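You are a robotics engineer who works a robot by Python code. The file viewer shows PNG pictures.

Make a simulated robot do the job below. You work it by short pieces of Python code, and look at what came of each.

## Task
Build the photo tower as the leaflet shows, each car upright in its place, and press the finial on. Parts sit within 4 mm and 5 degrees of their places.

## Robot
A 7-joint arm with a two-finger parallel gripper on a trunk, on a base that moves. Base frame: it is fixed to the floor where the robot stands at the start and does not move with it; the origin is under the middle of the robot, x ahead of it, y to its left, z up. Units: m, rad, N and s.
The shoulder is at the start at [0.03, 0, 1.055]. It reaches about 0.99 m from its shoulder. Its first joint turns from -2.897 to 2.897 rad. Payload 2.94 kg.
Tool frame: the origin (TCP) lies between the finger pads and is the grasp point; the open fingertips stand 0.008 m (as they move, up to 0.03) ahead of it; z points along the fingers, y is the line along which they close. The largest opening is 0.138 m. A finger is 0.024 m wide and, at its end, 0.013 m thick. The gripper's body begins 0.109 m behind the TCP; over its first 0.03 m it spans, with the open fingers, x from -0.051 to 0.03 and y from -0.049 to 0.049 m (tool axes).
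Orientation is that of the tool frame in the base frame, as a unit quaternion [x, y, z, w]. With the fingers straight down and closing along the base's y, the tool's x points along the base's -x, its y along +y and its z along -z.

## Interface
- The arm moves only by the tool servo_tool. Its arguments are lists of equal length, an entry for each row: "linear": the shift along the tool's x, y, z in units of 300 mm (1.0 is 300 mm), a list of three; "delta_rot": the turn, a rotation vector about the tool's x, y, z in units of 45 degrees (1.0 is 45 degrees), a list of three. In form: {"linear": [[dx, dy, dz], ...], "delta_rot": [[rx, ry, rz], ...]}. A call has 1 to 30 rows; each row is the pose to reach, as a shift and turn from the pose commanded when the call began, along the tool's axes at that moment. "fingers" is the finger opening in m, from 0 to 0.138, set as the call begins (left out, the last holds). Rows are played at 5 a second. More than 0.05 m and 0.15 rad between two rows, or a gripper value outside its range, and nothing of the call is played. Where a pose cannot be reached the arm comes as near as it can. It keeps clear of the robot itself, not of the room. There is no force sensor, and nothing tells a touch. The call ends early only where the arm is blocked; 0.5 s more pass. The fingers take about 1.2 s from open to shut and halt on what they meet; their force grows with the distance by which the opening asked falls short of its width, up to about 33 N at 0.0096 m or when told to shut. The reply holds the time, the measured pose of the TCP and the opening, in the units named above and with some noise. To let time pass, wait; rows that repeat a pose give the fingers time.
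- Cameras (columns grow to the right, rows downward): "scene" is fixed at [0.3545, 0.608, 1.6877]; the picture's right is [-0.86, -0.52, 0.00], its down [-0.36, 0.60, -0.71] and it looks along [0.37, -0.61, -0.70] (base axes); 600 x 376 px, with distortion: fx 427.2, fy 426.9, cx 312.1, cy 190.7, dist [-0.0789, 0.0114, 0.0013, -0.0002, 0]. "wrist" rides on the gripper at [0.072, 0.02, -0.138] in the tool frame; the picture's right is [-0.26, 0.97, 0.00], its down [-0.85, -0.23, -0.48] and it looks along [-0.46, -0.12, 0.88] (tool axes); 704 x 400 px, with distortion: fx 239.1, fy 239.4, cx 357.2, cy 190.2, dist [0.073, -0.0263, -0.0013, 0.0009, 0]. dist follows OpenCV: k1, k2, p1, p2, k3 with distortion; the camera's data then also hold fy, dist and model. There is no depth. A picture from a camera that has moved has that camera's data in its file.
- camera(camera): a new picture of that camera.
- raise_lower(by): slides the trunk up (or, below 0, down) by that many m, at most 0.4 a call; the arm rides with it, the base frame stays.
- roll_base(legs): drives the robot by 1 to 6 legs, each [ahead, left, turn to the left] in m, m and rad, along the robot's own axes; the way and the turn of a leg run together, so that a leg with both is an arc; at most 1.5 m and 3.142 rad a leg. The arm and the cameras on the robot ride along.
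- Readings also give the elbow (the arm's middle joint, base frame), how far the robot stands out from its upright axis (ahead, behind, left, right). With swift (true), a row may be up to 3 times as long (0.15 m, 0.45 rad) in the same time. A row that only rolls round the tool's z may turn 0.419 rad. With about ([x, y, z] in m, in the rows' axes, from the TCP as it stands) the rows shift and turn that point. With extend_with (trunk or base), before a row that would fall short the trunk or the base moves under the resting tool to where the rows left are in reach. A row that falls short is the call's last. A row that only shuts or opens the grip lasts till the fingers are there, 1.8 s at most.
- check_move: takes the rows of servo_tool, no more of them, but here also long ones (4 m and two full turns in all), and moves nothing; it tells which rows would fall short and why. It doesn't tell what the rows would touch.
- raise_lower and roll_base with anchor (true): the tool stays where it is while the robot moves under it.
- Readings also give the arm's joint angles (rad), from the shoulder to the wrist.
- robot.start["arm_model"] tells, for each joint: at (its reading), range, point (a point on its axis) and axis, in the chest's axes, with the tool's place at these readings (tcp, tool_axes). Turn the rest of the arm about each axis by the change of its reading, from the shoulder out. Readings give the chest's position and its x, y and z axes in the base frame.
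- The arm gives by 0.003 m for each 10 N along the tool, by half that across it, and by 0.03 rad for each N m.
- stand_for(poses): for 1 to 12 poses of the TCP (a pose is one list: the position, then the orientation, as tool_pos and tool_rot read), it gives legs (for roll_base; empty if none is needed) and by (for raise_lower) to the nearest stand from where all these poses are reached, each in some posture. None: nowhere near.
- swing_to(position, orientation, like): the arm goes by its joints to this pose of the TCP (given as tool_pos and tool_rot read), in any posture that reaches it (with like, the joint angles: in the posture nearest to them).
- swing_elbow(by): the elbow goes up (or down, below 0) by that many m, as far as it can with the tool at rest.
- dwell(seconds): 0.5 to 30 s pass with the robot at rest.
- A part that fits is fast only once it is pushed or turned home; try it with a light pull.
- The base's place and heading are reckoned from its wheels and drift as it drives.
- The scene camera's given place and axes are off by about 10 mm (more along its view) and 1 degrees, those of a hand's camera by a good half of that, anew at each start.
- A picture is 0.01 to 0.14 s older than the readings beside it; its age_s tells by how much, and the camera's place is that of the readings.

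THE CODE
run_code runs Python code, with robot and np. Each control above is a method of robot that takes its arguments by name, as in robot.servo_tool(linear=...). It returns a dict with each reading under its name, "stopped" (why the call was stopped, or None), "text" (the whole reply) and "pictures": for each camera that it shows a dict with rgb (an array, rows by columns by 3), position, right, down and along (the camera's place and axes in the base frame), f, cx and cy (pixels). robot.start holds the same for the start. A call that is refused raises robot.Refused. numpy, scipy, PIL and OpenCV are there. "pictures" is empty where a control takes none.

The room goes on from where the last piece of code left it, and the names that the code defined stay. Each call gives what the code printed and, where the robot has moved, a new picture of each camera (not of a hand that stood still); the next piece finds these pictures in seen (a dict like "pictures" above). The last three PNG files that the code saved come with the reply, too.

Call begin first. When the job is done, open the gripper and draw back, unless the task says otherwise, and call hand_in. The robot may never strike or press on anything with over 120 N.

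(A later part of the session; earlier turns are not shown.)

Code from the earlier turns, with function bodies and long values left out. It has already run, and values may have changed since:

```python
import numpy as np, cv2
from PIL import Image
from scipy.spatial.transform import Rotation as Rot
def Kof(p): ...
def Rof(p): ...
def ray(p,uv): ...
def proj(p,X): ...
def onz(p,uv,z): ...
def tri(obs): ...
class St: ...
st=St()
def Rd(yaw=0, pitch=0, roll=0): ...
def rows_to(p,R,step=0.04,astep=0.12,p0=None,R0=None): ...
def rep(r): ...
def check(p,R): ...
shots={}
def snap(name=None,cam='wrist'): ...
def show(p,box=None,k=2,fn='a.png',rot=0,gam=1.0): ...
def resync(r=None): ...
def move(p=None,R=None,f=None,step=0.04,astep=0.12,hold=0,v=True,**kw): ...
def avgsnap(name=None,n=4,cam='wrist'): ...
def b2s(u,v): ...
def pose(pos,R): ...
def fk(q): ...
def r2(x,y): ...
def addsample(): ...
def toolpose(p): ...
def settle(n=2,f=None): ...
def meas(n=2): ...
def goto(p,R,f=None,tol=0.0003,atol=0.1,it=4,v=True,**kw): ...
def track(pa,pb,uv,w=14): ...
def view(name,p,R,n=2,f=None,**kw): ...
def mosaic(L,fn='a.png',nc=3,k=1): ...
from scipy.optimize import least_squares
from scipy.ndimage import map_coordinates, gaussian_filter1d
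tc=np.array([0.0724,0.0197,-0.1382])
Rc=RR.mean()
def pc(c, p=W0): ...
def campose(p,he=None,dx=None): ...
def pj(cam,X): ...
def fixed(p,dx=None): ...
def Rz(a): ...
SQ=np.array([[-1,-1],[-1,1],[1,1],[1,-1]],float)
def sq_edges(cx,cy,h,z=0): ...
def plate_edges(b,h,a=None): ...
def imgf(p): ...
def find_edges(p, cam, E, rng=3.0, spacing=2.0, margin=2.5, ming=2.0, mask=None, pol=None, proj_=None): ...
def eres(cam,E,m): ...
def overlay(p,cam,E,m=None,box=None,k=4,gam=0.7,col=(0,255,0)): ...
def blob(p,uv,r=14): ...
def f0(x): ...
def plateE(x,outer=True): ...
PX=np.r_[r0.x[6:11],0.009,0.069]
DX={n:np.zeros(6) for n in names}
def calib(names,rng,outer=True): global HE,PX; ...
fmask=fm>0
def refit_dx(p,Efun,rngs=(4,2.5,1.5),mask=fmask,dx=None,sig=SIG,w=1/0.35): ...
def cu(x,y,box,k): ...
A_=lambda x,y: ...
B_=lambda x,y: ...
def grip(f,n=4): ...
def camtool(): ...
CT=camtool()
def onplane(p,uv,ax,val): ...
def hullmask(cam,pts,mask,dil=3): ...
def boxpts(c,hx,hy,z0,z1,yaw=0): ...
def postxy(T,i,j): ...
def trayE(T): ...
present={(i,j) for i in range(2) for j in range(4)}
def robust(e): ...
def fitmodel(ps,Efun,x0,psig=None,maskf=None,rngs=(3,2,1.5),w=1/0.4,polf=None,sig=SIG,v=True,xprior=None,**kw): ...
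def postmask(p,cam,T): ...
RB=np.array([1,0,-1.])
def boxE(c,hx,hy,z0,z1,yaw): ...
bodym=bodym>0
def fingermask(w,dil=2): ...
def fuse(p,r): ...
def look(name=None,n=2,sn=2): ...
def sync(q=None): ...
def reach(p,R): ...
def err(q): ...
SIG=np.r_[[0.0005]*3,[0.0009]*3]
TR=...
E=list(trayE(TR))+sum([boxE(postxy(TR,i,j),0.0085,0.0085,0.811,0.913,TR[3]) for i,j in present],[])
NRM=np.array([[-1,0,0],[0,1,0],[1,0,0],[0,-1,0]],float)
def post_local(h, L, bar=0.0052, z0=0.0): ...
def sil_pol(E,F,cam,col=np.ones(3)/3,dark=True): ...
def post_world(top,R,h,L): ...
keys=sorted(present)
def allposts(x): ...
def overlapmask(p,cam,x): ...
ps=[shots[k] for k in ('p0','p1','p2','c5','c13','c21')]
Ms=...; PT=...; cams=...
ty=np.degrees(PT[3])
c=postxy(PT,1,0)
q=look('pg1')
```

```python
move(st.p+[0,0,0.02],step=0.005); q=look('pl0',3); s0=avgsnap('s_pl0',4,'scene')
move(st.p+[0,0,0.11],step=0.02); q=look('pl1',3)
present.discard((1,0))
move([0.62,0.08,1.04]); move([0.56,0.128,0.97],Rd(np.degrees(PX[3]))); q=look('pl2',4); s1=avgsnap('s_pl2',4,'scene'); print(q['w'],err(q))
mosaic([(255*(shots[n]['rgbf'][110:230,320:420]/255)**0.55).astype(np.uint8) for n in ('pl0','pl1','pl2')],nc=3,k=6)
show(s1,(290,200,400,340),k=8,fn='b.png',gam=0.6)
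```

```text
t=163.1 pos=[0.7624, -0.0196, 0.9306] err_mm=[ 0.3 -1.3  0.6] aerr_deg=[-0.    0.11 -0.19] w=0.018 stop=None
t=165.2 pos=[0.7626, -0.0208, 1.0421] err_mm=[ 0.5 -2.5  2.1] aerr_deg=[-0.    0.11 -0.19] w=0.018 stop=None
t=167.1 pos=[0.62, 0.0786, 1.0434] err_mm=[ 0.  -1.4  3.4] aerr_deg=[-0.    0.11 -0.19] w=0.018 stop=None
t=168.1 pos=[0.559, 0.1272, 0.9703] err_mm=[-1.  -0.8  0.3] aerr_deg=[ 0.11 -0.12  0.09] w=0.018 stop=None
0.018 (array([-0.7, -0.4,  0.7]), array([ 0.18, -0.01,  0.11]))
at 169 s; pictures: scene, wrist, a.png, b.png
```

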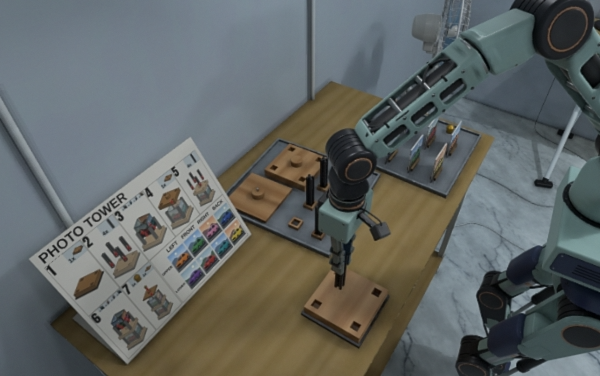

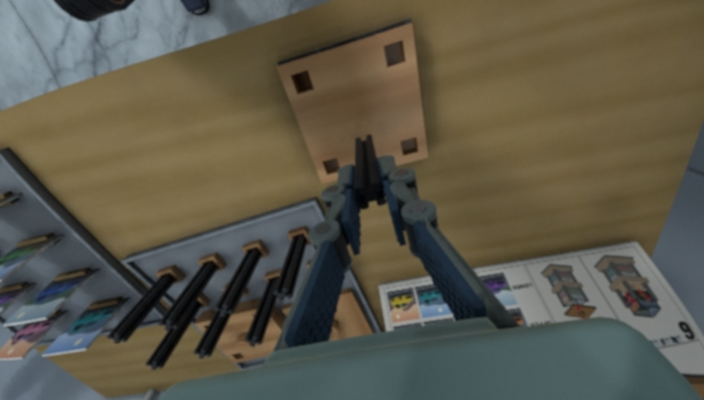

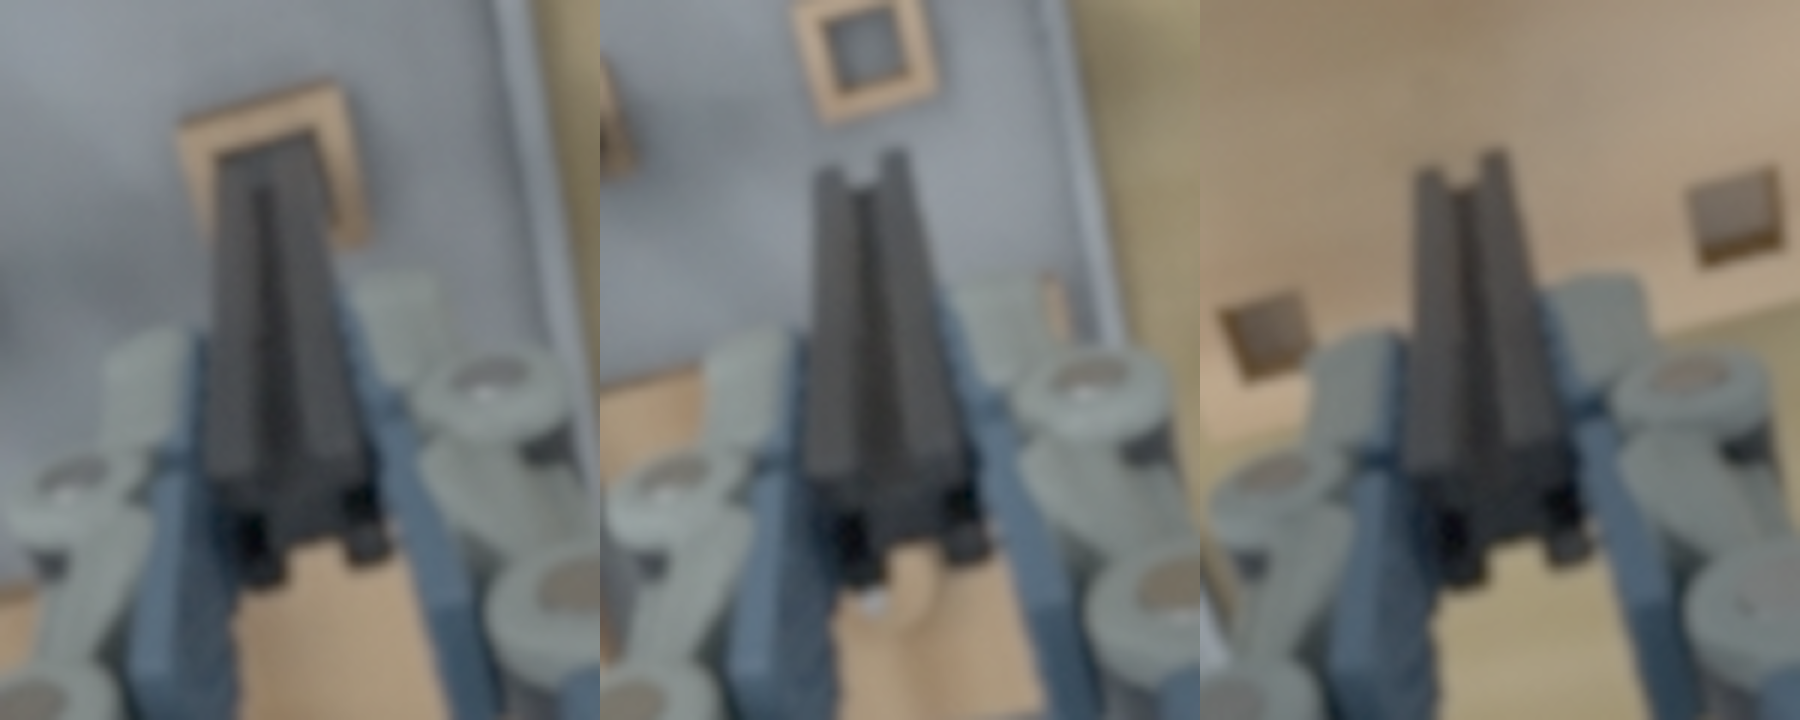

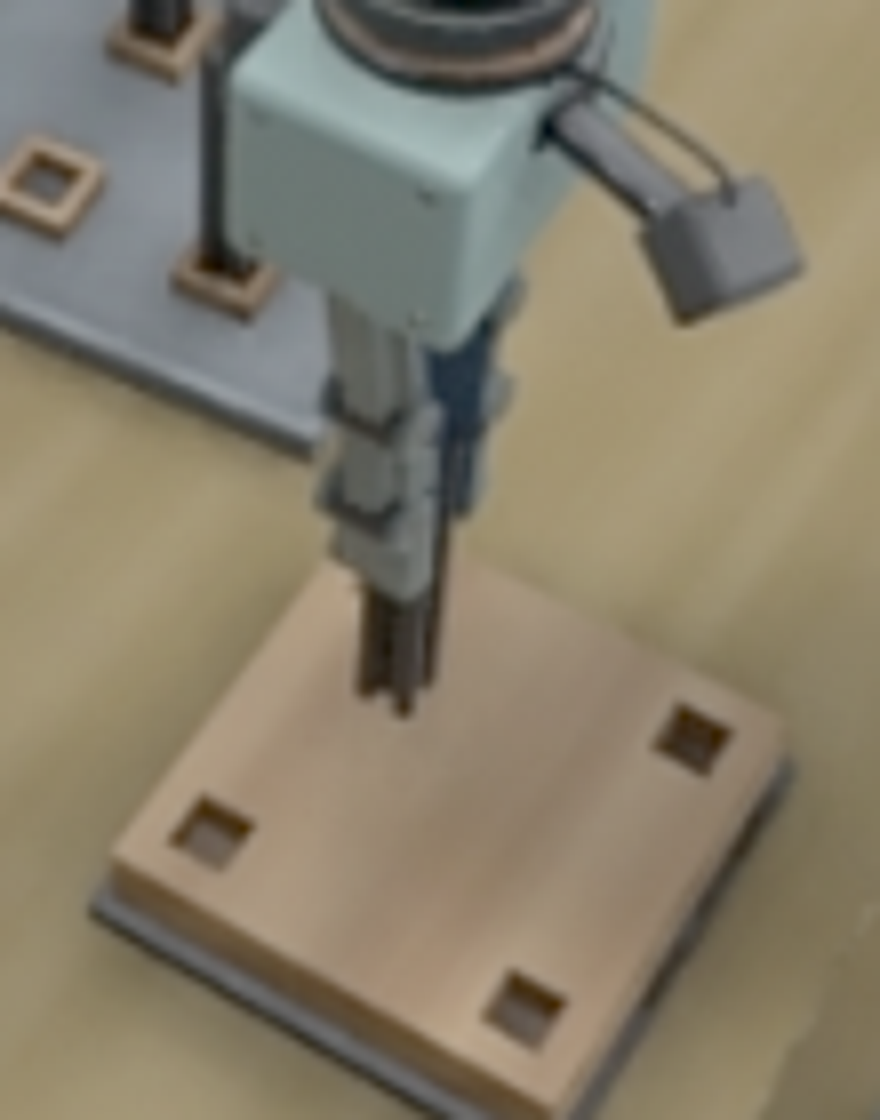

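```python
FL=np.diag([-1.,1,-1])  # upright part frame -> tool frame
def handR(rv): return Rot.from_rotvec(rv).as_matrix()@FL
def fit_fixed(p,cam,Efun,x0,psig,mask=None,polf=None,rngs=(2.5,1.5,1.5),w=1/0.25,xprior=None,v=True,**kw):
    x=np.array(x0,float); xp=x.copy() if xprior is None else np.array(xprior,float); psig=np.array(psig,float)
    for rng in rngs:
        m=find_edges(p,cam,Efun(x),rng=rng,mask=mask,pol=polf(x,cam) if polf else None,**kw)
        r=least_squares(lambda z:np.r_[(z-xp)/psig,robust(eres(cam,Efun(z),m)*w)],x,x_scale=0.001); x=r.x
    sd=np.sqrt(np.diag(np.linalg.inv(r.jac.T@r.jac))); e=eres(cam,Efun(x),m)
    if v: print('x',np.round(x*1000,2),'sd',np.round(sd*1000,2),'n',len(e),'rms %.2f'%np.sqrt(np.mean(e**2)))
    return x,m
def hp(x): return post_world(x[:3],handR(x[3:6]),x[6],x[7])
def hpmask(w):
    m=bodym.copy(); h=w/2
    for sg in (-1,1): m=hullmask(CT,[(x,sg*y,z) for x in (-0.012,0.013) for y in (h+0.0005,h+0.02) for z in (-0.045,0.03)],m,1)
    return m
x0=[0.0006,0.0004,-0.0065,0,0,0,0.0086,0.11]; sg=[0.001,0.001,0.0007,0.01,0.003,0.003,0.001,0.02]
ims=[]
for n in ('pl1','pl2'):
    HP,m=fit_fixed(shots[n],CT,lambda x:hp(x)[0],x0,sg,mask=hpmask(0.018),polf=lambda x,c:sil_pol(*hp(x),c),margin=1.6,spacing=0.8)
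    print('foot',HP[:3]+handR(HP[3:6])@[0,0,-HP[7]])
    ims.append(overlay(shots[n],CT,hp(HP)[0],m,box=(340,120,400,220),k=10,gam=0.55))
mosaic(ims,nc=2)
```

```text
x [  0.67   0.5   -6.47   3.37   0.2    0.69   8.42 109.86] sd [0.38 0.18 0.65 1.93 2.98 2.79 0.07 1.14] n 71 rms 0.11
foot [0.0007 0.0001 0.1034]
x [  0.59   0.3   -6.5    1.19  -0.03  -0.03   8.35 110.36] sd [0.38 0.19 0.65 1.97 2.97 2.79 0.07 1.14] n 70 rms 0.08
foot [0.0006 0.0002 0.1039]
at 169 s; pictures: a.png
```

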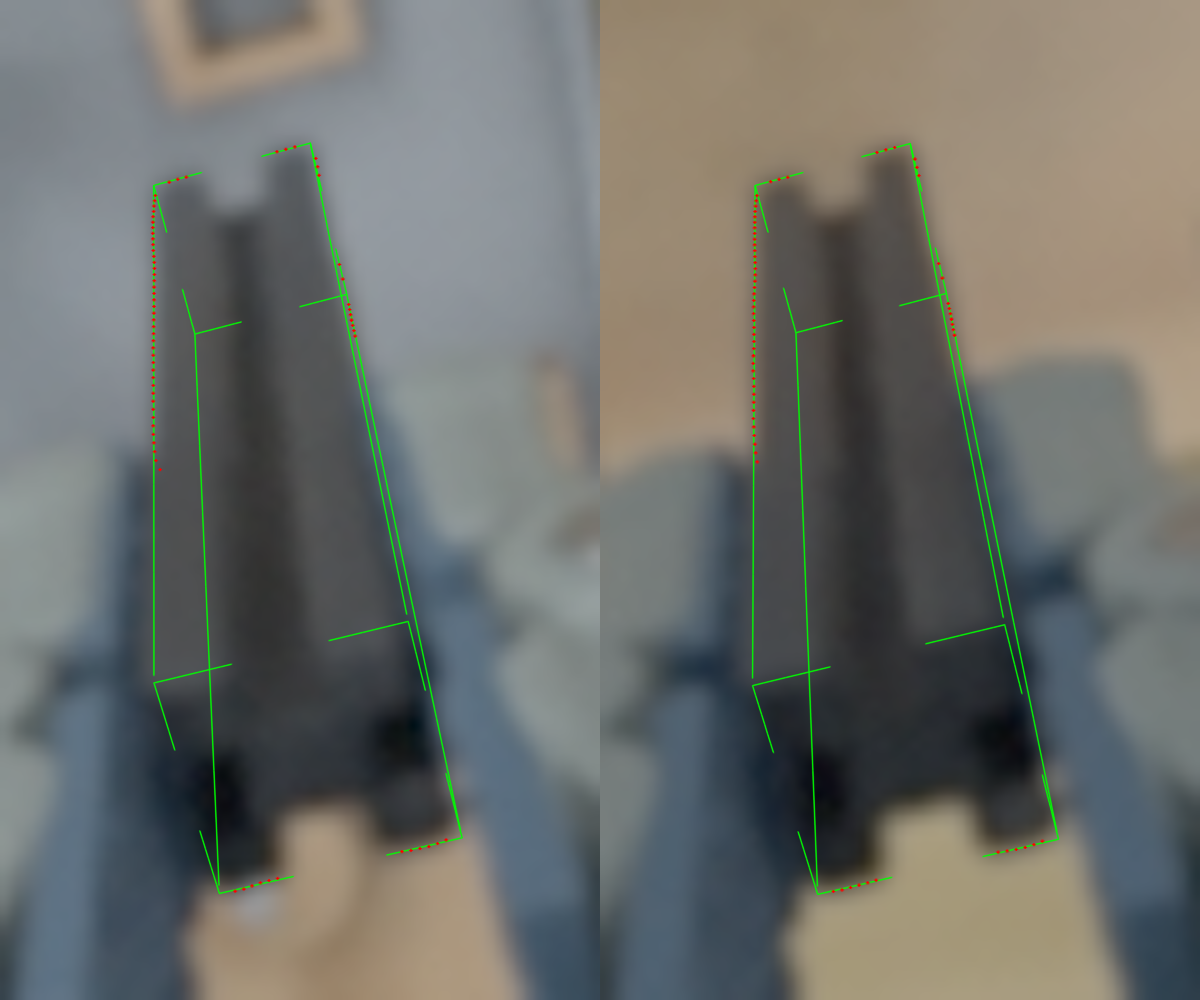

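```python
def holexy(k,X=None):
    X=PX if X is None else X
    return X[:2]+Rz(X[3])[:2,:2]@(SQ[k]*X[4])
placed=[]   # list of point clouds that hide things (world)
def vis_tool(q,E,mask,sig=np.r_[[0.001]*3,[0.0009]*3],rngs=(3,1.8,1.2),occ=None,v=True):
    m0=mask.copy(); cam=campose(q)
    for P_ in (placed if occ is None else occ): m0=hullmask(cam,P_,m0,4)
    dx,m=refit_dx(q,E,rngs=rngs,mask=m0,sig=sig)
    cam=campose(q,None,dx); e=eres(cam,E,m)
    R=cam[1]@CT[1].T; pos=cam[0]-R@CT[0]; q['V']=(pos,Rot.from_matrix(R)); q['cam']=cam; q['m']=m
    if v: print('   vis n',len(e),'rms %.2f'%np.sqrt(np.mean(e**2)),'dx',np.round(dx*1000,1))
    return q['V']
def heldmask(w,x):
    E=hp(x)[0]; return hullmask(CT,E.reshape(-1,3),fingermask(w),3)
def foot(x): return x[:3]+handR(x[3:6])@[0,0,-x[7]]
py=np.degrees(PX[3])
def nudge(d,rv=None,n=1,**kw):
    # relative move in world axes
    R=st.R if rv is None else Rot.from_rotvec(rv)*st.R
    return move(st.p+np.array(d),R,v=False,**kw)
def servo(target,Rt,pt,E,mask,tol=0.00035,atol=0.25,it=8,gain=0.8,ztol=0.001,v=True):
    # bring tool point pt to target with tool orientation Rt, by vision
    for i in range(it+1):
        q=look(n=2); pos,R=vis_tool(q,E,mask,v=(i==0 and v)); e=np.array(target)-(pos+R.apply(pt)); a=(Rt*R.inv()).as_rotvec()
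        if v: print('  it',i,'miss',np.round(-e*1000,2),np.round(np.degrees(-a),2))
        st.p,st.R=pos,R
        if (np.abs(e[:2]).max()<tol and abs(e[2])<ztol and np.degrees(np.abs(a).max())<atol) or i==it: return q,-e
        if np.degrees(np.abs(a).max())<atol: a=a*0
        g=gain if np.linalg.norm(e)<0.003 else 1.0
        R2=Rot.from_rotvec(a*g)*R; move(pos+R.apply(pt)+g*e-R2.apply(pt),R2,v=False)
HP[6:]=[0.0084,0.110]
HP,m=fit_fixed(shots['pl2'],CT,lambda x:hp(x)[0],np.r_[x0[:6],0.00835,0.110],[0.001,0.001,0.0007,0.01,0.003,0.003,0.0001,0.0001],mask=hpmask(0.018),polf=lambda x,c:sil_pol(*hp(x),c),margin=1.6,spacing=0.8); print(foot(HP))
HM=heldmask(0.018,HP); PE=plateE(PX)
print([holexy(k) for k in range(4)])
q=look(); pos,R=vis_tool(q,PE,HM); st.p,st.R=pos,R
Rt=Rd(py); tgt=np.r_[holexy(2),PX[2]+0.012]
move(tgt-Rt.apply(foot(HP)),Rt)
q,e=servo(np.r_[holexy(2),PX[2]+0.004],Rt,foot(HP),PE,HM)
Image.fromarray(overlay(q,q['cam'],PE,q['m'],k=5,gam=0.6)).save('a.png')
```

```text
x [  0.64   0.31  -6.59   1.13   0.67   0.03   8.35 110.  ] sd [0.34 0.18 0.55 1.88 1.9  2.76 0.05 0.1 ] n 70 rms 0.08
[0.0007 0.0002 0.1034]
[array([0.4857, 0.0823]), array([0.4911, 0.1809]), array([0.5897, 0.1754]), array([0.5843, 0.0768])]
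   vis n 289 rms 0.17 dx [ 0.2  0.5 -0.4  0.  -0.   0.5]
t=170.1 pos=[0.5913, 0.1743, 0.9497] err_mm=[ 0.9 -0.9  1.3] aerr_deg=[0.  0.  0.2] w=0.018 stop=None
   vis n 346 rms 0.19 dx [ 0.4 -0.3  0.1  0.3 -0.5 -0.9]
  it 0 miss [ 0.24 -0.71  9.73] [ 0.16 -0.03  0.1 ]
  it 1 miss [ 0.01 -0.96 -0.55] [ 0.14 -0.04  0.06]
  it 2 miss [ 0.41  0.61 -0.86] [ 0.1  -0.01  0.08]
  it 3 miss [0.4  0.6  0.19] [ 0.11 -0.09  0.09]
  it 4 miss [0.37 0.58 0.15] [ 0.11 -0.09  0.1 ]
  it 5 miss [-0.18 -0.99 -0.4 ] [ 0.09 -0.09  0.07]
  it 6 miss [ 0.24  0.39 -0.63] [0.08 0.02 0.04]
  it 7 miss [ 0.25  0.4  -0.58] [0.08 0.01 0.05]
  it 8 miss [-0.73 -0.09  0.38] [ 0.1  -0.09  0.12]
at 178 s; pictures: scene, wrist, a.png
```

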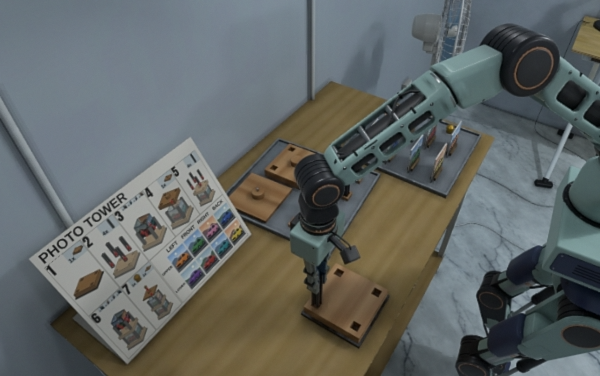

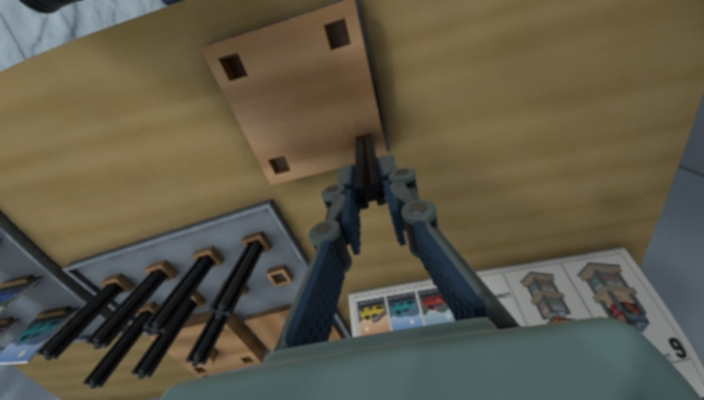

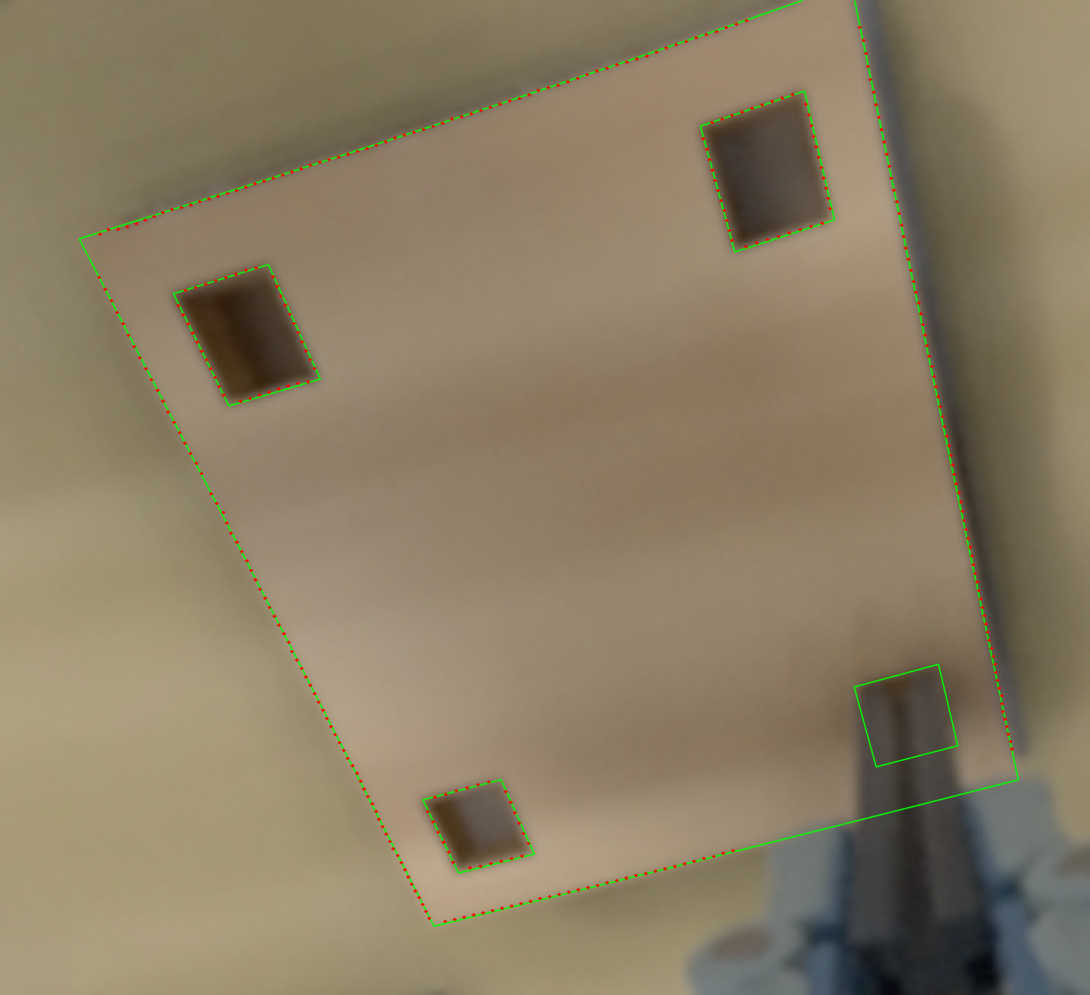

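```python
# socket depth from floor edges
for n in ('c5','c11','c14','c6'):
    p=shots[n]; cam=campose(p,None,DX[n]); out=[]
    for k in range(4):
        c=np.r_[holexy(k),PX[2]]; v=Rz(PX[3]).T@(c-cam[0]); ax=np.argmax(np.abs(v[:2])); sg_=np.sign(v[ax])
        if abs(v[ax]/v[2])<0.4: continue
        ds=np.arange(0.006,0.02,0.00025); o=np.zeros(3); o[ax]=sg_*PX[5]
        U=pj(cam,np.array([c+Rz(PX[3])@o-[0,0,d] for d in ds])); b=map_coordinates(imgf(p)[...,2],[U[:,1],U[:,0]],order=1)
        out.append(round(ds[np.argmax(gaussian_filter1d(b,3,order=1,mode='nearest'))]*1000,1))
    print(n,out)
def servo(target,Rt,pt,E,mask,tol=0.00045,atol=0.3,it=8,gain=0.6,ztol=0.001,v=True,**kw):
    for i in range(it+1):
        q=look(n=1); pos,R=vis_tool(q,E,mask,v=(i==0 and v),**kw); e=np.array(target)-(pos+R.apply(pt)); a=(Rt*R.inv()).as_rotvec()
        if v: print('  it',i,'miss',np.round(-e*1000,2),np.round(np.degrees(-a),2))
        st.p,st.R=pos,R
        if (np.abs(e[:2]).max()<tol and abs(e[2])<ztol and np.degrees(np.abs(a).max())<atol) or i==it: return q,-e
        if np.degrees(np.abs(a).max())<atol: a=a*0
        g=np.where(np.abs(e)<0.0015,gain,1.0)
        R2=Rot.from_rotvec(a*0.8)*R; move(pos+R.apply(pt)+g*e-R2.apply(pt),R2,v=False)
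def probe(target,pt,E,mask,**kw):
    q=look(n=1); pos,R=vis_tool(q,E,mask,v=False,**kw); e=pos+R.apply(pt)-np.array(target)
    print('  at',np.round(e*1000,2),'lag',np.round((pos-st.p)*1000,2),np.round(np.degrees((R*st.R.inv()).as_rotvec()),2),'w',q['w']); return q,e
def inhand(q,x,v=False):
    y,m=fit_fixed(q,CT,lambda x:hp(x)[0],x,[0.001,0.001,0.002,0.01,0.02,0.003,0.0001,0.0001],mask=hpmask(0.018),polf=lambda x,c:sil_pol(*hp(x),c),margin=1.6,spacing=0.8,v=v); return y
T0=np.r_[holexy(2),PX[2]]
q,e=servo(T0+[0,0,0.0018],Rt,foot(HP),PE,HM)
for i in range(3):
    nudge([0,0,-0.002]); q,e=probe(T0,foot(HP),PE,HM)
show(q,(320,110,420,230),k=8,gam=0.55)
```

```text
c5 [np.float64(15.3), np.float64(15.0)]
c11 [np.float64(16.5), np.float64(15.0)]
c14 [np.float64(14.8), np.float64(14.5)]
c6 [np.float64(15.0), np.float64(18.8)]
   vis n 347 rms 0.19 dx [-0.4 -0.4  0.7  0.1 -0.  -1.1]
  it 0 miss [-0.73 -0.05  2.58] [ 0.1  -0.08  0.13]
  it 1 miss [0.2  0.45 1.06] [ 0.15 -0.03  0.1 ]
  it 2 miss [ 0.69 -0.41 -0.11] [ 0.14 -0.02  0.11]
  it 3 miss [-0.62 -0.08 -0.16] [ 0.16 -0.    0.07]
  it 4 miss [-0.03  0.22  0.25] [ 0.06 -0.07  0.09]
  at [-0.06  0.28  0.13] lag [-0.07 -0.07  0.08] [ 0.08 -0.02  0.04] w 0.018
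  at [-0.    0.19 -2.11] lag [ 0.13 -0.13 -0.15] [ 0.06  0.05 -0.02] w 0.018
  at [-0.02  0.25 -4.82] lag [ 0.    0.05 -0.87] [-0.01 -0.01  0.03] w 0.018
at 186 s; pictures: scene, wrist, a.png
```

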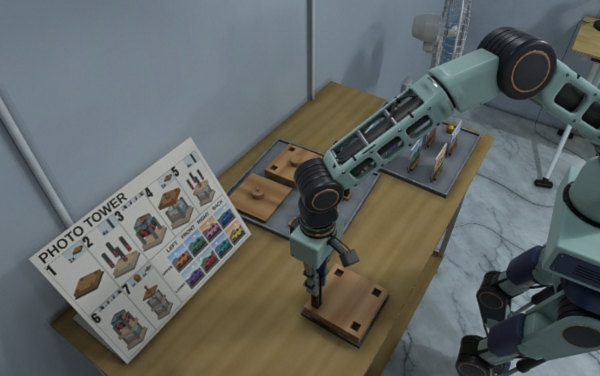

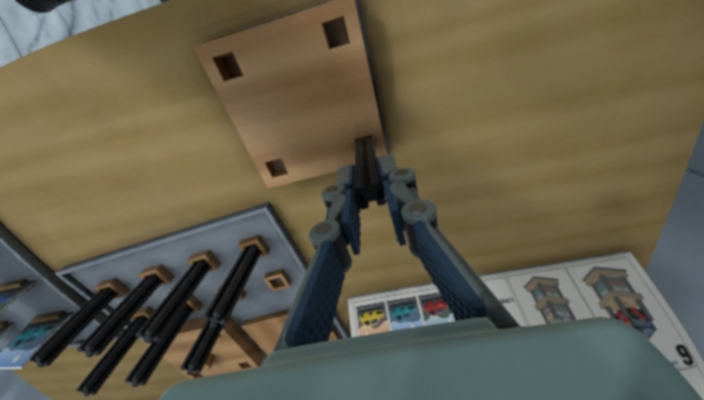

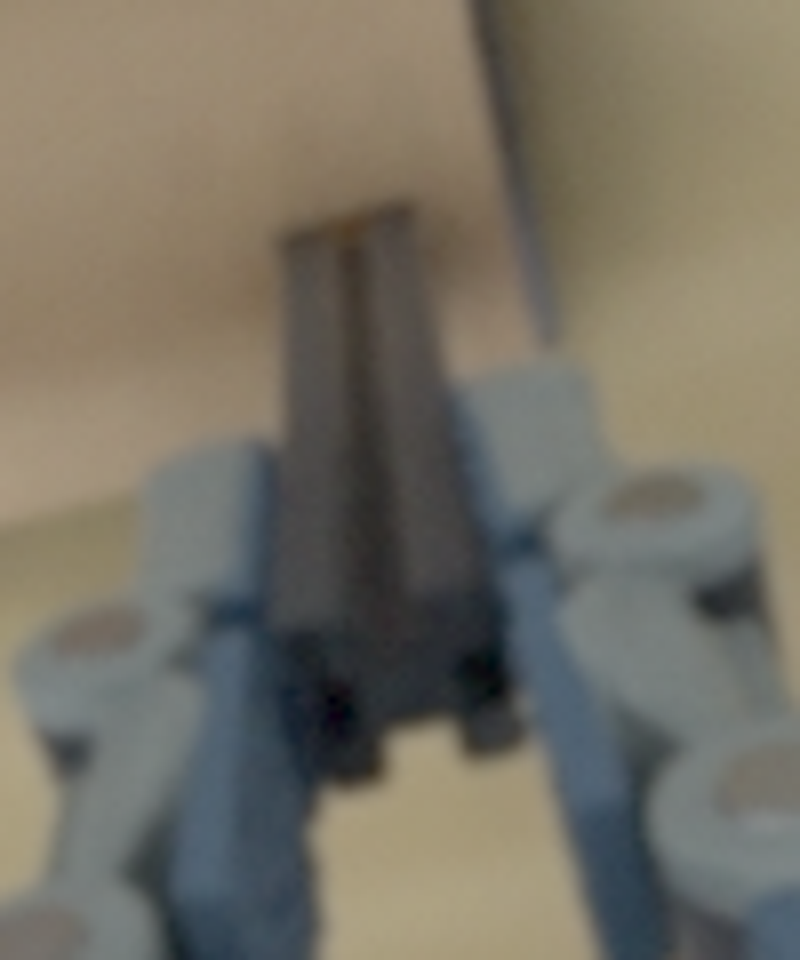

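```python
def slip(q,x):
    E,F=hp(x); pol=sil_pol(E,F,CT); idx=[i for i in range(4,12) if abs((E[i,0]-E[i,1])[1])>0.003 and E[i,0,0]<x[0]]
    y,m=fit_fixed(q,CT,lambda z:E[idx]+[0,0,z[0]],[0.0],[0.02],polf=lambda z,c:[pol[i] for i in idx],rngs=(4,2),margin=1.6,spacing=0.8,v=False); return round(y[0]*1000,2)
print(slip(shots['pl2'],HP),slip(q,HP))
for i in range(9):
    nudge([0,0,-0.002]); q,e=probe(T0,foot(HP),PE,HM); lag=(q['V'][0]-st.p)[2]; print('    slip',slip(q,HP))
    if lag>0.0035: break
```

```text
-0.0 0.01
  at [-0.07  0.23 -6.9 ] lag [ 0.03 -0.04 -0.95] [0.03 0.04 0.01] w 0.018
    slip -0.01
  at [-0.    0.18 -8.63] lag [ 0.12 -0.07 -0.68] [0.02 0.05 0.01] w 0.018
    slip -0.0
  at [ -0.29   0.17 -10.54] lag [-0.75 -0.02 -0.59] [-0.02 -0.28 -0.02] w 0.018
    slip 0.04
  at [ -0.32   0.24 -11.96] lag [-0.49 -0.   -0.01] [ 0.01 -0.11 -0.01] w 0.018
    slip 0.03
  at [ -0.34   0.25 -14.42] lag [-0.4  -0.01 -0.47] [ 0.02 -0.05  0.02] w 0.018
    slip 0.07
  at [ -0.31   0.23 -14.33] lag [-0.61 -0.3   1.62] [ 0.17 -0.19 -0.03] w 0.018
    slip 0.07
  at [ -0.29   0.24 -14.34] lag [-0.63 -0.33  3.61] [ 0.2  -0.21 -0.03] w 0.018
    slip 0.08
at 193 s; pictures: scene, wrist
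```

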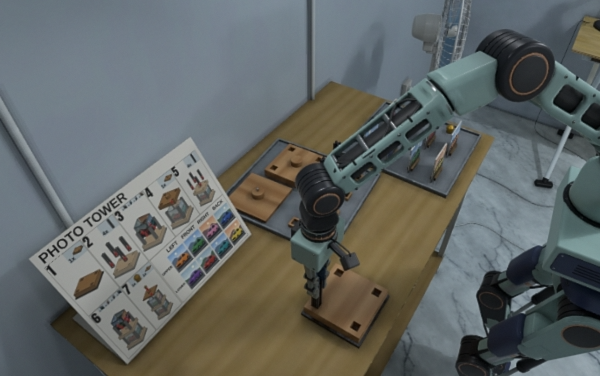

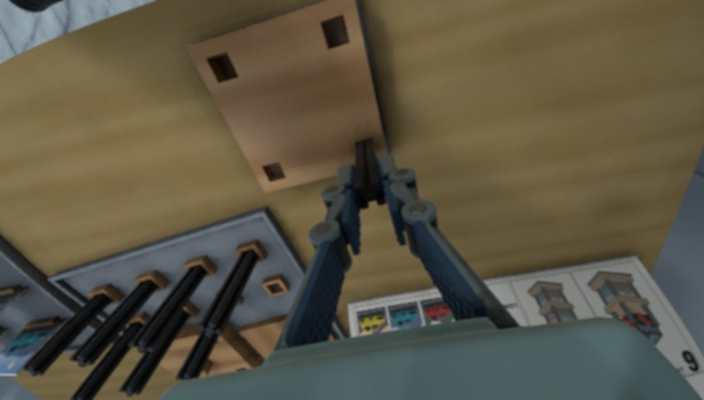

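```python
for dz in (-0.003,0.0066,0.001,0.001,0.001):
    nudge([0,0,dz]); q,e=probe(T0,foot(HP),PE,HM); print('    slip',slip(q,HP),'read z',q['T'][0][2]-q['V'][0][2])
```

```text
at [  0.04   0.67 -14.64] lag [-0.08  0.24  6.31] [ 0.12 -0.09  0.02] w 0.018
    slip -0.22 read z 0.00021910999808061327
  at [ -0.02   0.6  -14.47] lag [-0.4  -0.01 -0.12] [ 0.22 -0.23 -0.02] w 0.018
    slip -0.21 read z 0.0006673107404694401
  at [ -0.36  -0.03 -14.44] lag [-0.51 -0.32 -1.09] [ 0.04 -0.1   0.01] w 0.018
    slip -0.01 read z 0.0008285593217566278
  at [ -0.17   0.   -13.02] lag [ 0.1  -0.8  -0.67] [0.32 0.13 0.01] w 0.018
    slip -0.03 read z 0.0003518237384499967
  at [ -0.07  -0.04 -12.97] lag [ 0.11 -0.62 -1.62] [0.2  0.08 0.01] w 0.018
    slip 0.0 read z 0.0007704298401384202
at 198 s; pictures: scene, wrist
```

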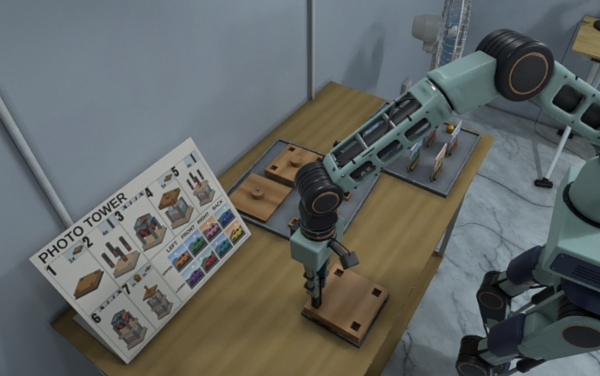

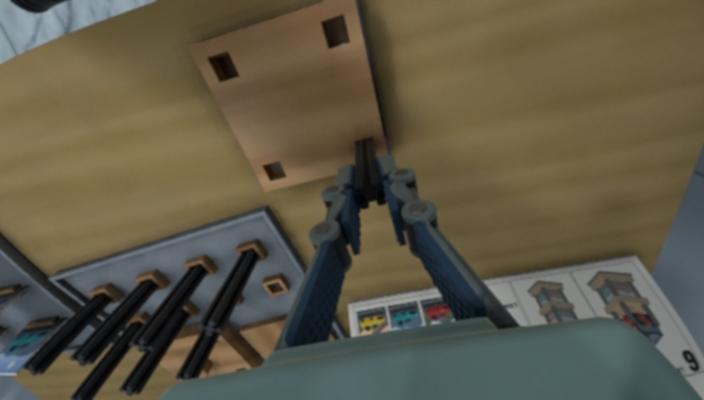

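```python
nudge([0,0,-0.0055]); q,e=probe(T0,foot(HP),PE,HM)
nudge([0,0,0.0015]); q,e=probe(T0,foot(HP),PE,HM)
grip(0.045,4); nudge([0,0,0.05],step=0.02); q=look('pi0',2)
def standing(k,ztop,X=None): return np.r_[holexy(k,X),ztop]
ZT=PX[2]+0.0955
placed=[boxpts(holexy(2),0.0085,0.0085,PX[2],ZT,PX[3])]
pos,R=vis_tool(q,PE,fingermask(0.045)); st.p,st.R=pos,R
def sp(x): 
    R=Rot.from_rotvec([x[3],x[4],0]).as_matrix()@Rz(x[5]); return post_world(x[:3],R,0.0084,0.09)
def checkpost(q,top,v=True):
    cam=q['cam']; x,m=fit_fixed(q,cam,lambda x:sp(x)[0][:12],np.r_[top,0,0,PX[3]],[0.002,0.002,0.0005,0.02,0.02,0.02],mask=fingermask(q['w']),polf=lambda x,c:sil_pol(*[a[:12] for a in sp(x)],c),margin=1.6,spacing=1,v=False)
    print('post top off',np.round((x[:3]-top)*1000,2),'tilt',np.round(np.degrees(x[3:5]),2),'yaw',np.round(np.degrees(x[5]-PX[3]),2),len(m['i'])); return x,m
x,m=checkpost(q,standing(2,ZT))
Image.fromarray(overlay(q,q['cam'],sp(x)[0][:12],m,k=10,gam=0.6)).save('a.png')
```

```text
at [  0.35  -0.03 -14.57] lag [ 0.71 -0.27  2.28] [ 0.01  0.18 -0.01] w 0.018
  at [  0.4    0.01 -14.5 ] lag [ 0.65 -0.44  0.85] [0.13 0.12 0.01] w 0.018
   vis n 337 rms 0.18 dx [ 0.  -0.5 -0.   0.3 -0.1  0.4]
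post top off [ 0.32 -0.26 -0.02] tilt [-0.08 -0.7 ] yaw -0.52 66
at 203 s; pictures: scene, wrist, a.png
```

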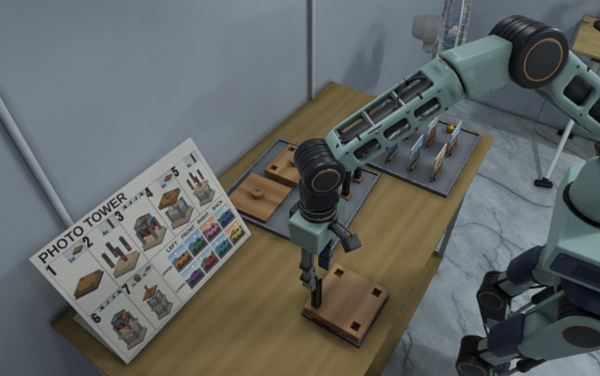

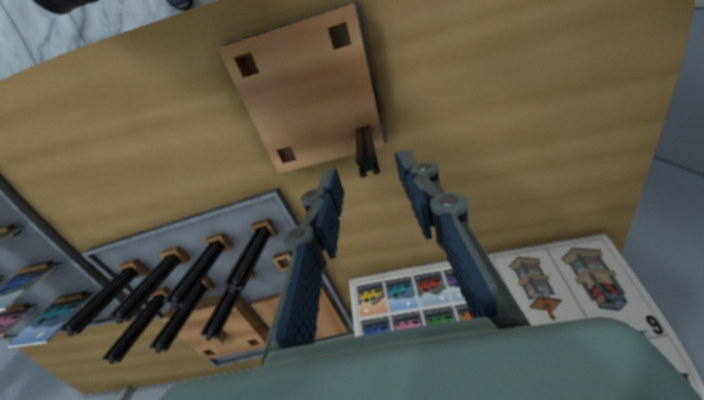

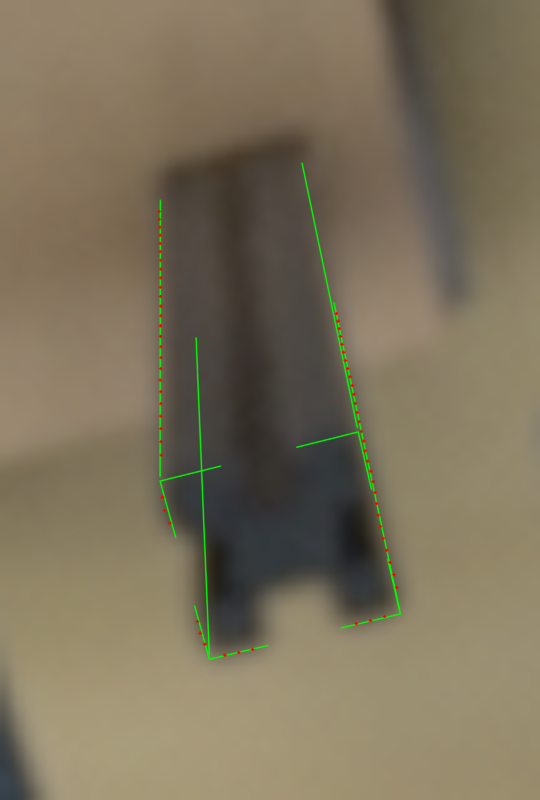

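```python
def pick_post(i,j,zsafe=1.0):
    c=postxy(PT,i,j); Rg=Rd(ty)
    if st.p[2]<zsafe: move([*st.p[:2],zsafe],v=False)
    move([*c,max(zsafe,st.p[2])] if reach([*c,max(zsafe,st.p[2])],Rg)<0.69 else [*c,zsafe],Rg,f=0.045,v=False)
    move([*c,0.99],Rg,v=False); sync(); move([*c,0.958],Rg,v=False); q=sync(look(n=2))
    cam=campose(q); top=np.r_[c,0.916]
    x,m=fit_fixed(q,cam,lambda x:sp(x)[0][:12],np.r_[top,0,0,PT[3]],[0.003,0.003,0.0003,0.002,0.002,0.01],mask=fingermask(q['w']),polf=lambda x,c:sil_pol(*[a[:12] for a in sp(x)],c),margin=1.6,spacing=1,v=False,rngs=(4,2,1.5))
    d=x[:2]-c; print('post seen off',np.round(d*1000,2),len(m['i']))
    assert np.abs(d).max()<0.003
    c=c+0.7*d
    move([*c,0.925],Rg,v=False); sync(); move([*c,0.91],Rg,v=False); q=look(n=1); pos,R=q['T']; print('grasp err',err(q))
    w=grip(0.0,6); print('w',w); assert 0.015<w<0.020
    st.prior=np.r_[R.inv().apply(np.r_[c,0.916]-pos)[0],0.0003,pos[2]-0.916,0,0,0,0.00835,0.110]
    nudge([0,0,0.02],step=0.005); nudge([0,0,0.125],step=0.03); present.discard((i,j))
def measure_held():
    global HP,HM
    q=look(n=3)
    HP,m=fit_fixed(q,CT,lambda x:hp(x)[0],st.prior,[0.001,0.001,0.0006,0.01,0.003,0.003,0.0001,0.0001],mask=hpmask(0.018),polf=lambda x,c:sil_pol(*hp(x),c),margin=1.6,spacing=0.8); print('foot',foot(HP)*1000,'prior',st.prior[:3]*1000)
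    HM=heldmask(0.018,HP)
    Image.fromarray(overlay(q,CT,hp(HP)[0],m,box=(330,110,410,220),k=6,gam=0.55)).save('b.png'); return q
def insert_post(k,X,E,depth=0.0145):
    Rt=Rd(np.degrees(X[3])); T0=np.r_[holexy(k,X),X[2]]
    q=look(n=1); st.p,st.R=vis_tool(q,E,HM)
    move(T0+[0,0,0.012]-Rt.apply(foot(HP)),Rt,v=False)
    q,e=servo(T0+[0,0,0.005],Rt,foot(HP),E,HM,tol=0.001,it=3,ztol=0.003)
    q,e=servo(T0+[0,0,0.0018],Rt,foot(HP),E,HM,it=10)
    for i in range(14):
        nudge([0,0,-0.002]); q,e=probe(T0,foot(HP),E,HM); lag=(q['V'][0]-st.p)[2]
        if lag>0.003: break
    sl=slip(q,HP); print('slip',sl)
    assert e[2]<-depth+0.0015 and abs(sl)<1, 'not home'
    nudge([0,0,lag-0.0008]); q,e=probe(T0,foot(HP),E,HM)
    grip(0.045,4); nudge([0,0,0.05],step=0.02); q=look(n=2)
    placed.append(boxpts(holexy(k,X),0.0085,0.0085,X[2],X[2]+0.0955,X[3]))
    st.p,st.R=vis_tool(q,E,fingermask(0.045)); checkpost(q,np.r_[holexy(k,X),X[2]+0.0955])
pick_post(1,1)
move([0.545,0.125,1.055],Rd(py),v=False); q=measure_held()
```

```text
post seen off [-0.23  0.43] 67
grasp err (array([0.8, 0.5, 0.9]), array([-0.02,  0.08, -0.06]))
w 0.0178
x [  0.4   -0.11  -5.63  -8.39   3.53   0.32   8.3  110.02] sd [0.31 0.18 0.5  1.96 1.83 2.78 0.05 0.1 ] n 71 rms 0.18
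foot [  0.7883   0.8137 104.3829] prior [ 0.8182  0.3    -5.1489]
at 218 s; pictures: scene, wrist, b.png
```

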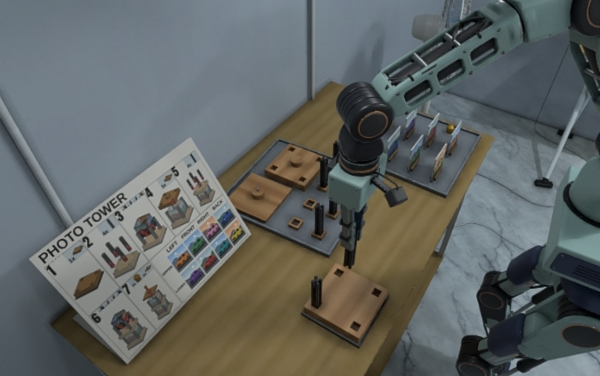

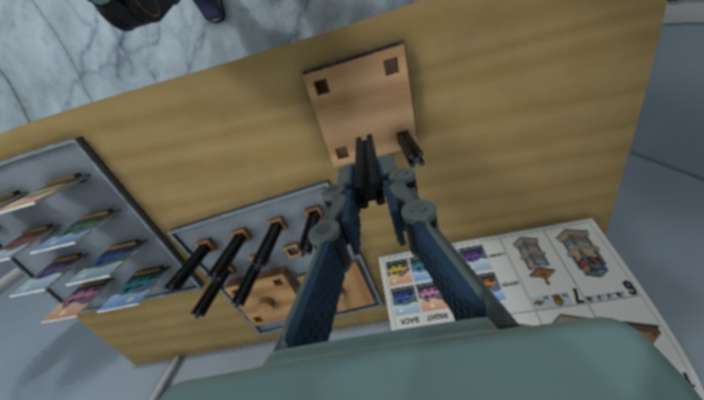

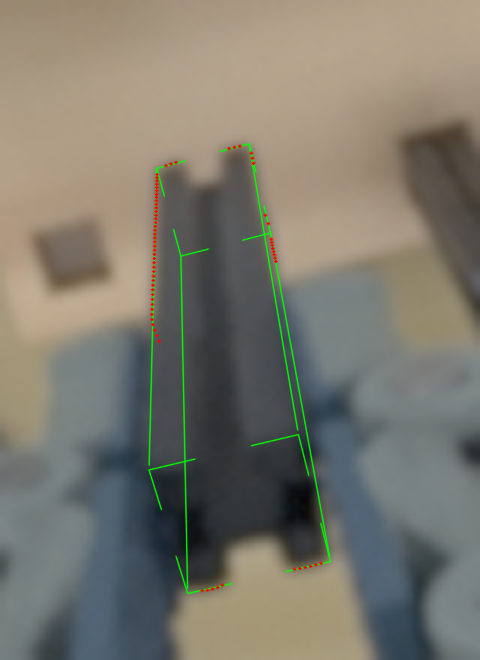

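```python
move([*holexy(3),1.03],Rd(py),v=False)
insert_post(3,PX,PE)
```

```text
vis n 234 rms 0.10 dx [ 0.4 -0.1  0.  -0.2 -0.2 -0.6]
   vis n 226 rms 0.12 dx [-0.4 -0.2 -0.2 -0.3  0.1 -1.4]
  it 0 miss [-1.01  0.77  4.68] [ 0.06 -0.33  0.19]
  it 1 miss [ 0.88  0.35 -0.91] [ 0.09 -0.32  0.2 ]
  it 2 miss [ 0.11 -0.09  0.02] [-0.19  0.18 -0.31]
  it 3 miss [ 0.19 -0.08 -0.08] [-0.23  0.11  0.22]
   vis n 220 rms 0.13 dx [-0.2  0.1  0.3 -0.   0.1 -1.3]
  it 0 miss [ 0.13 -0.06  3.18] [-0.23  0.12  0.21]
  it 1 miss [ 0.12 -0.1   0.51] [-0.24  0.17  0.18]
  at [ 0.71 -0.67 -0.2 ] lag [ 0.58 -0.75 -0.51] [ 0.1  -0.01  0.  ] w 0.0178
  at [ 0.43 -0.25 -2.69] lag [ 0.52 -0.47 -1.  ] [0.18 0.11 0.01] w 0.0178
  at [ 0.38 -0.28 -3.69] lag [ 0.26 -0.42 -0.  ] [ 0.13  0.   -0.  ] w 0.0178
  at [ 0.43 -0.27 -5.74] lag [ 0.52 -0.72 -0.06] [ 0.3   0.11 -0.01] w 0.0178
  at [ 0.59 -0.4  -7.94] lag [ 1.15 -0.78 -0.27] [ 0.27  0.37 -0.03] w 0.0178
  at [  0.69  -0.36 -10.87] lag [ 1.25 -0.38 -1.2 ] [0.07 0.37 0.03] w 0.0178
  at [  0.68  -0.38 -11.75] lag [ 1.05 -0.72 -0.08] [ 0.25  0.27 -0.01] w 0.0178
  at [  0.71  -0.36 -13.98] lag [ 1.08 -0.84 -0.31] [ 0.32  0.27 -0.01] w 0.0178
  at [  0.73  -0.39 -14.67] lag [ 1.21 -0.8   1.01] [ 0.28  0.33 -0.02] w 0.0178
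  at [  0.79  -0.41 -14.78] lag [ 1.27 -0.76  2.9 ] [ 0.25  0.33 -0.02] w 0.0178
  at [  0.85  -0.41 -14.78] lag [ 1.22 -0.66  4.9 ] [ 0.19  0.27 -0.  ] w 0.0178
slip -0.26
  at [  0.88  -0.37 -14.72] lag [ 0.92 -1.08  0.86] [ 0.44  0.09 -0.03] w 0.0178
   vis n 221 rms 0.13 dx [-0.1 -0.  -0.2 -0.4 -0.2 -1.7]
post top off [0.15 0.2  0.24] tilt [0.05 0.59] yaw -0.3 69
at 240 s; pictures: scene, wrist
```

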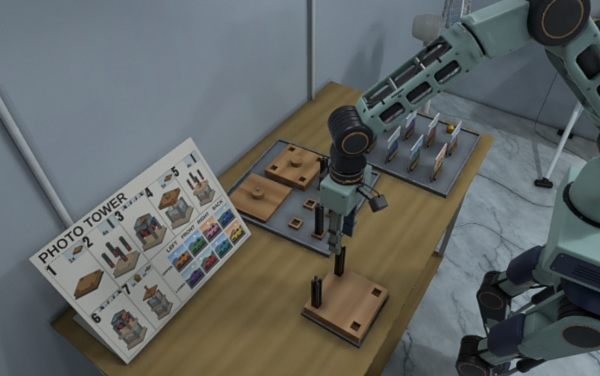

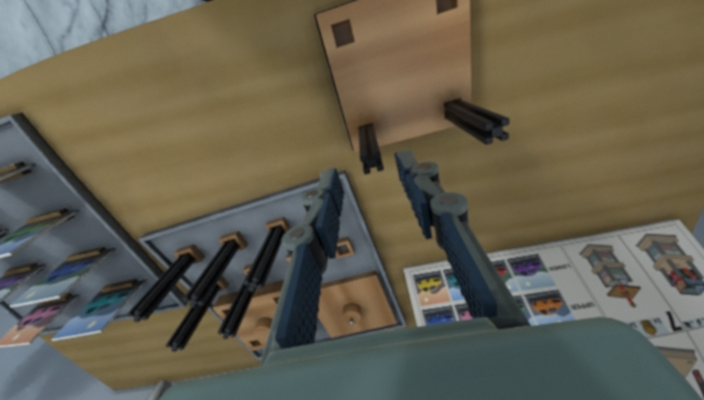

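```python
pick_post(1,2)
move([0.62,0.0,1.055],Rd(py),v=False)
move([0.53,0.128,1.055],Rd(py),v=False); q=measure_held()
move([*holexy(1),1.055],Rd(py),v=False); move([*holexy(1),0.96],Rd(py),v=False)
q=look(); vis_tool(q,PE,HM); Image.fromarray(overlay(q,q['cam'],PE,q['m'],k=5,gam=0.6)).save('a.png')
```

```text
post seen off [-0.12  0.91] 67
grasp err (array([-0.9,  0.1,  0.6]), array([0.1 , 0.14, 0.39]))
w 0.0178
x [ -1.17   0.63  -5.66   7.08   2.51   1.94   8.3  110.01] sd [0.31 0.19 0.5  1.97 1.87 2.8  0.05 0.1 ] n 67 rms 0.15
foot [ -0.8899  -0.1477 104.3491] prior [-0.8466  0.3    -5.4112]
   vis n 140 rms 0.14 dx [-0.1  0.2 -0.3  0.1 -0.1  0.4]
at 257 s; pictures: scene, wrist, b.png, a.png
```

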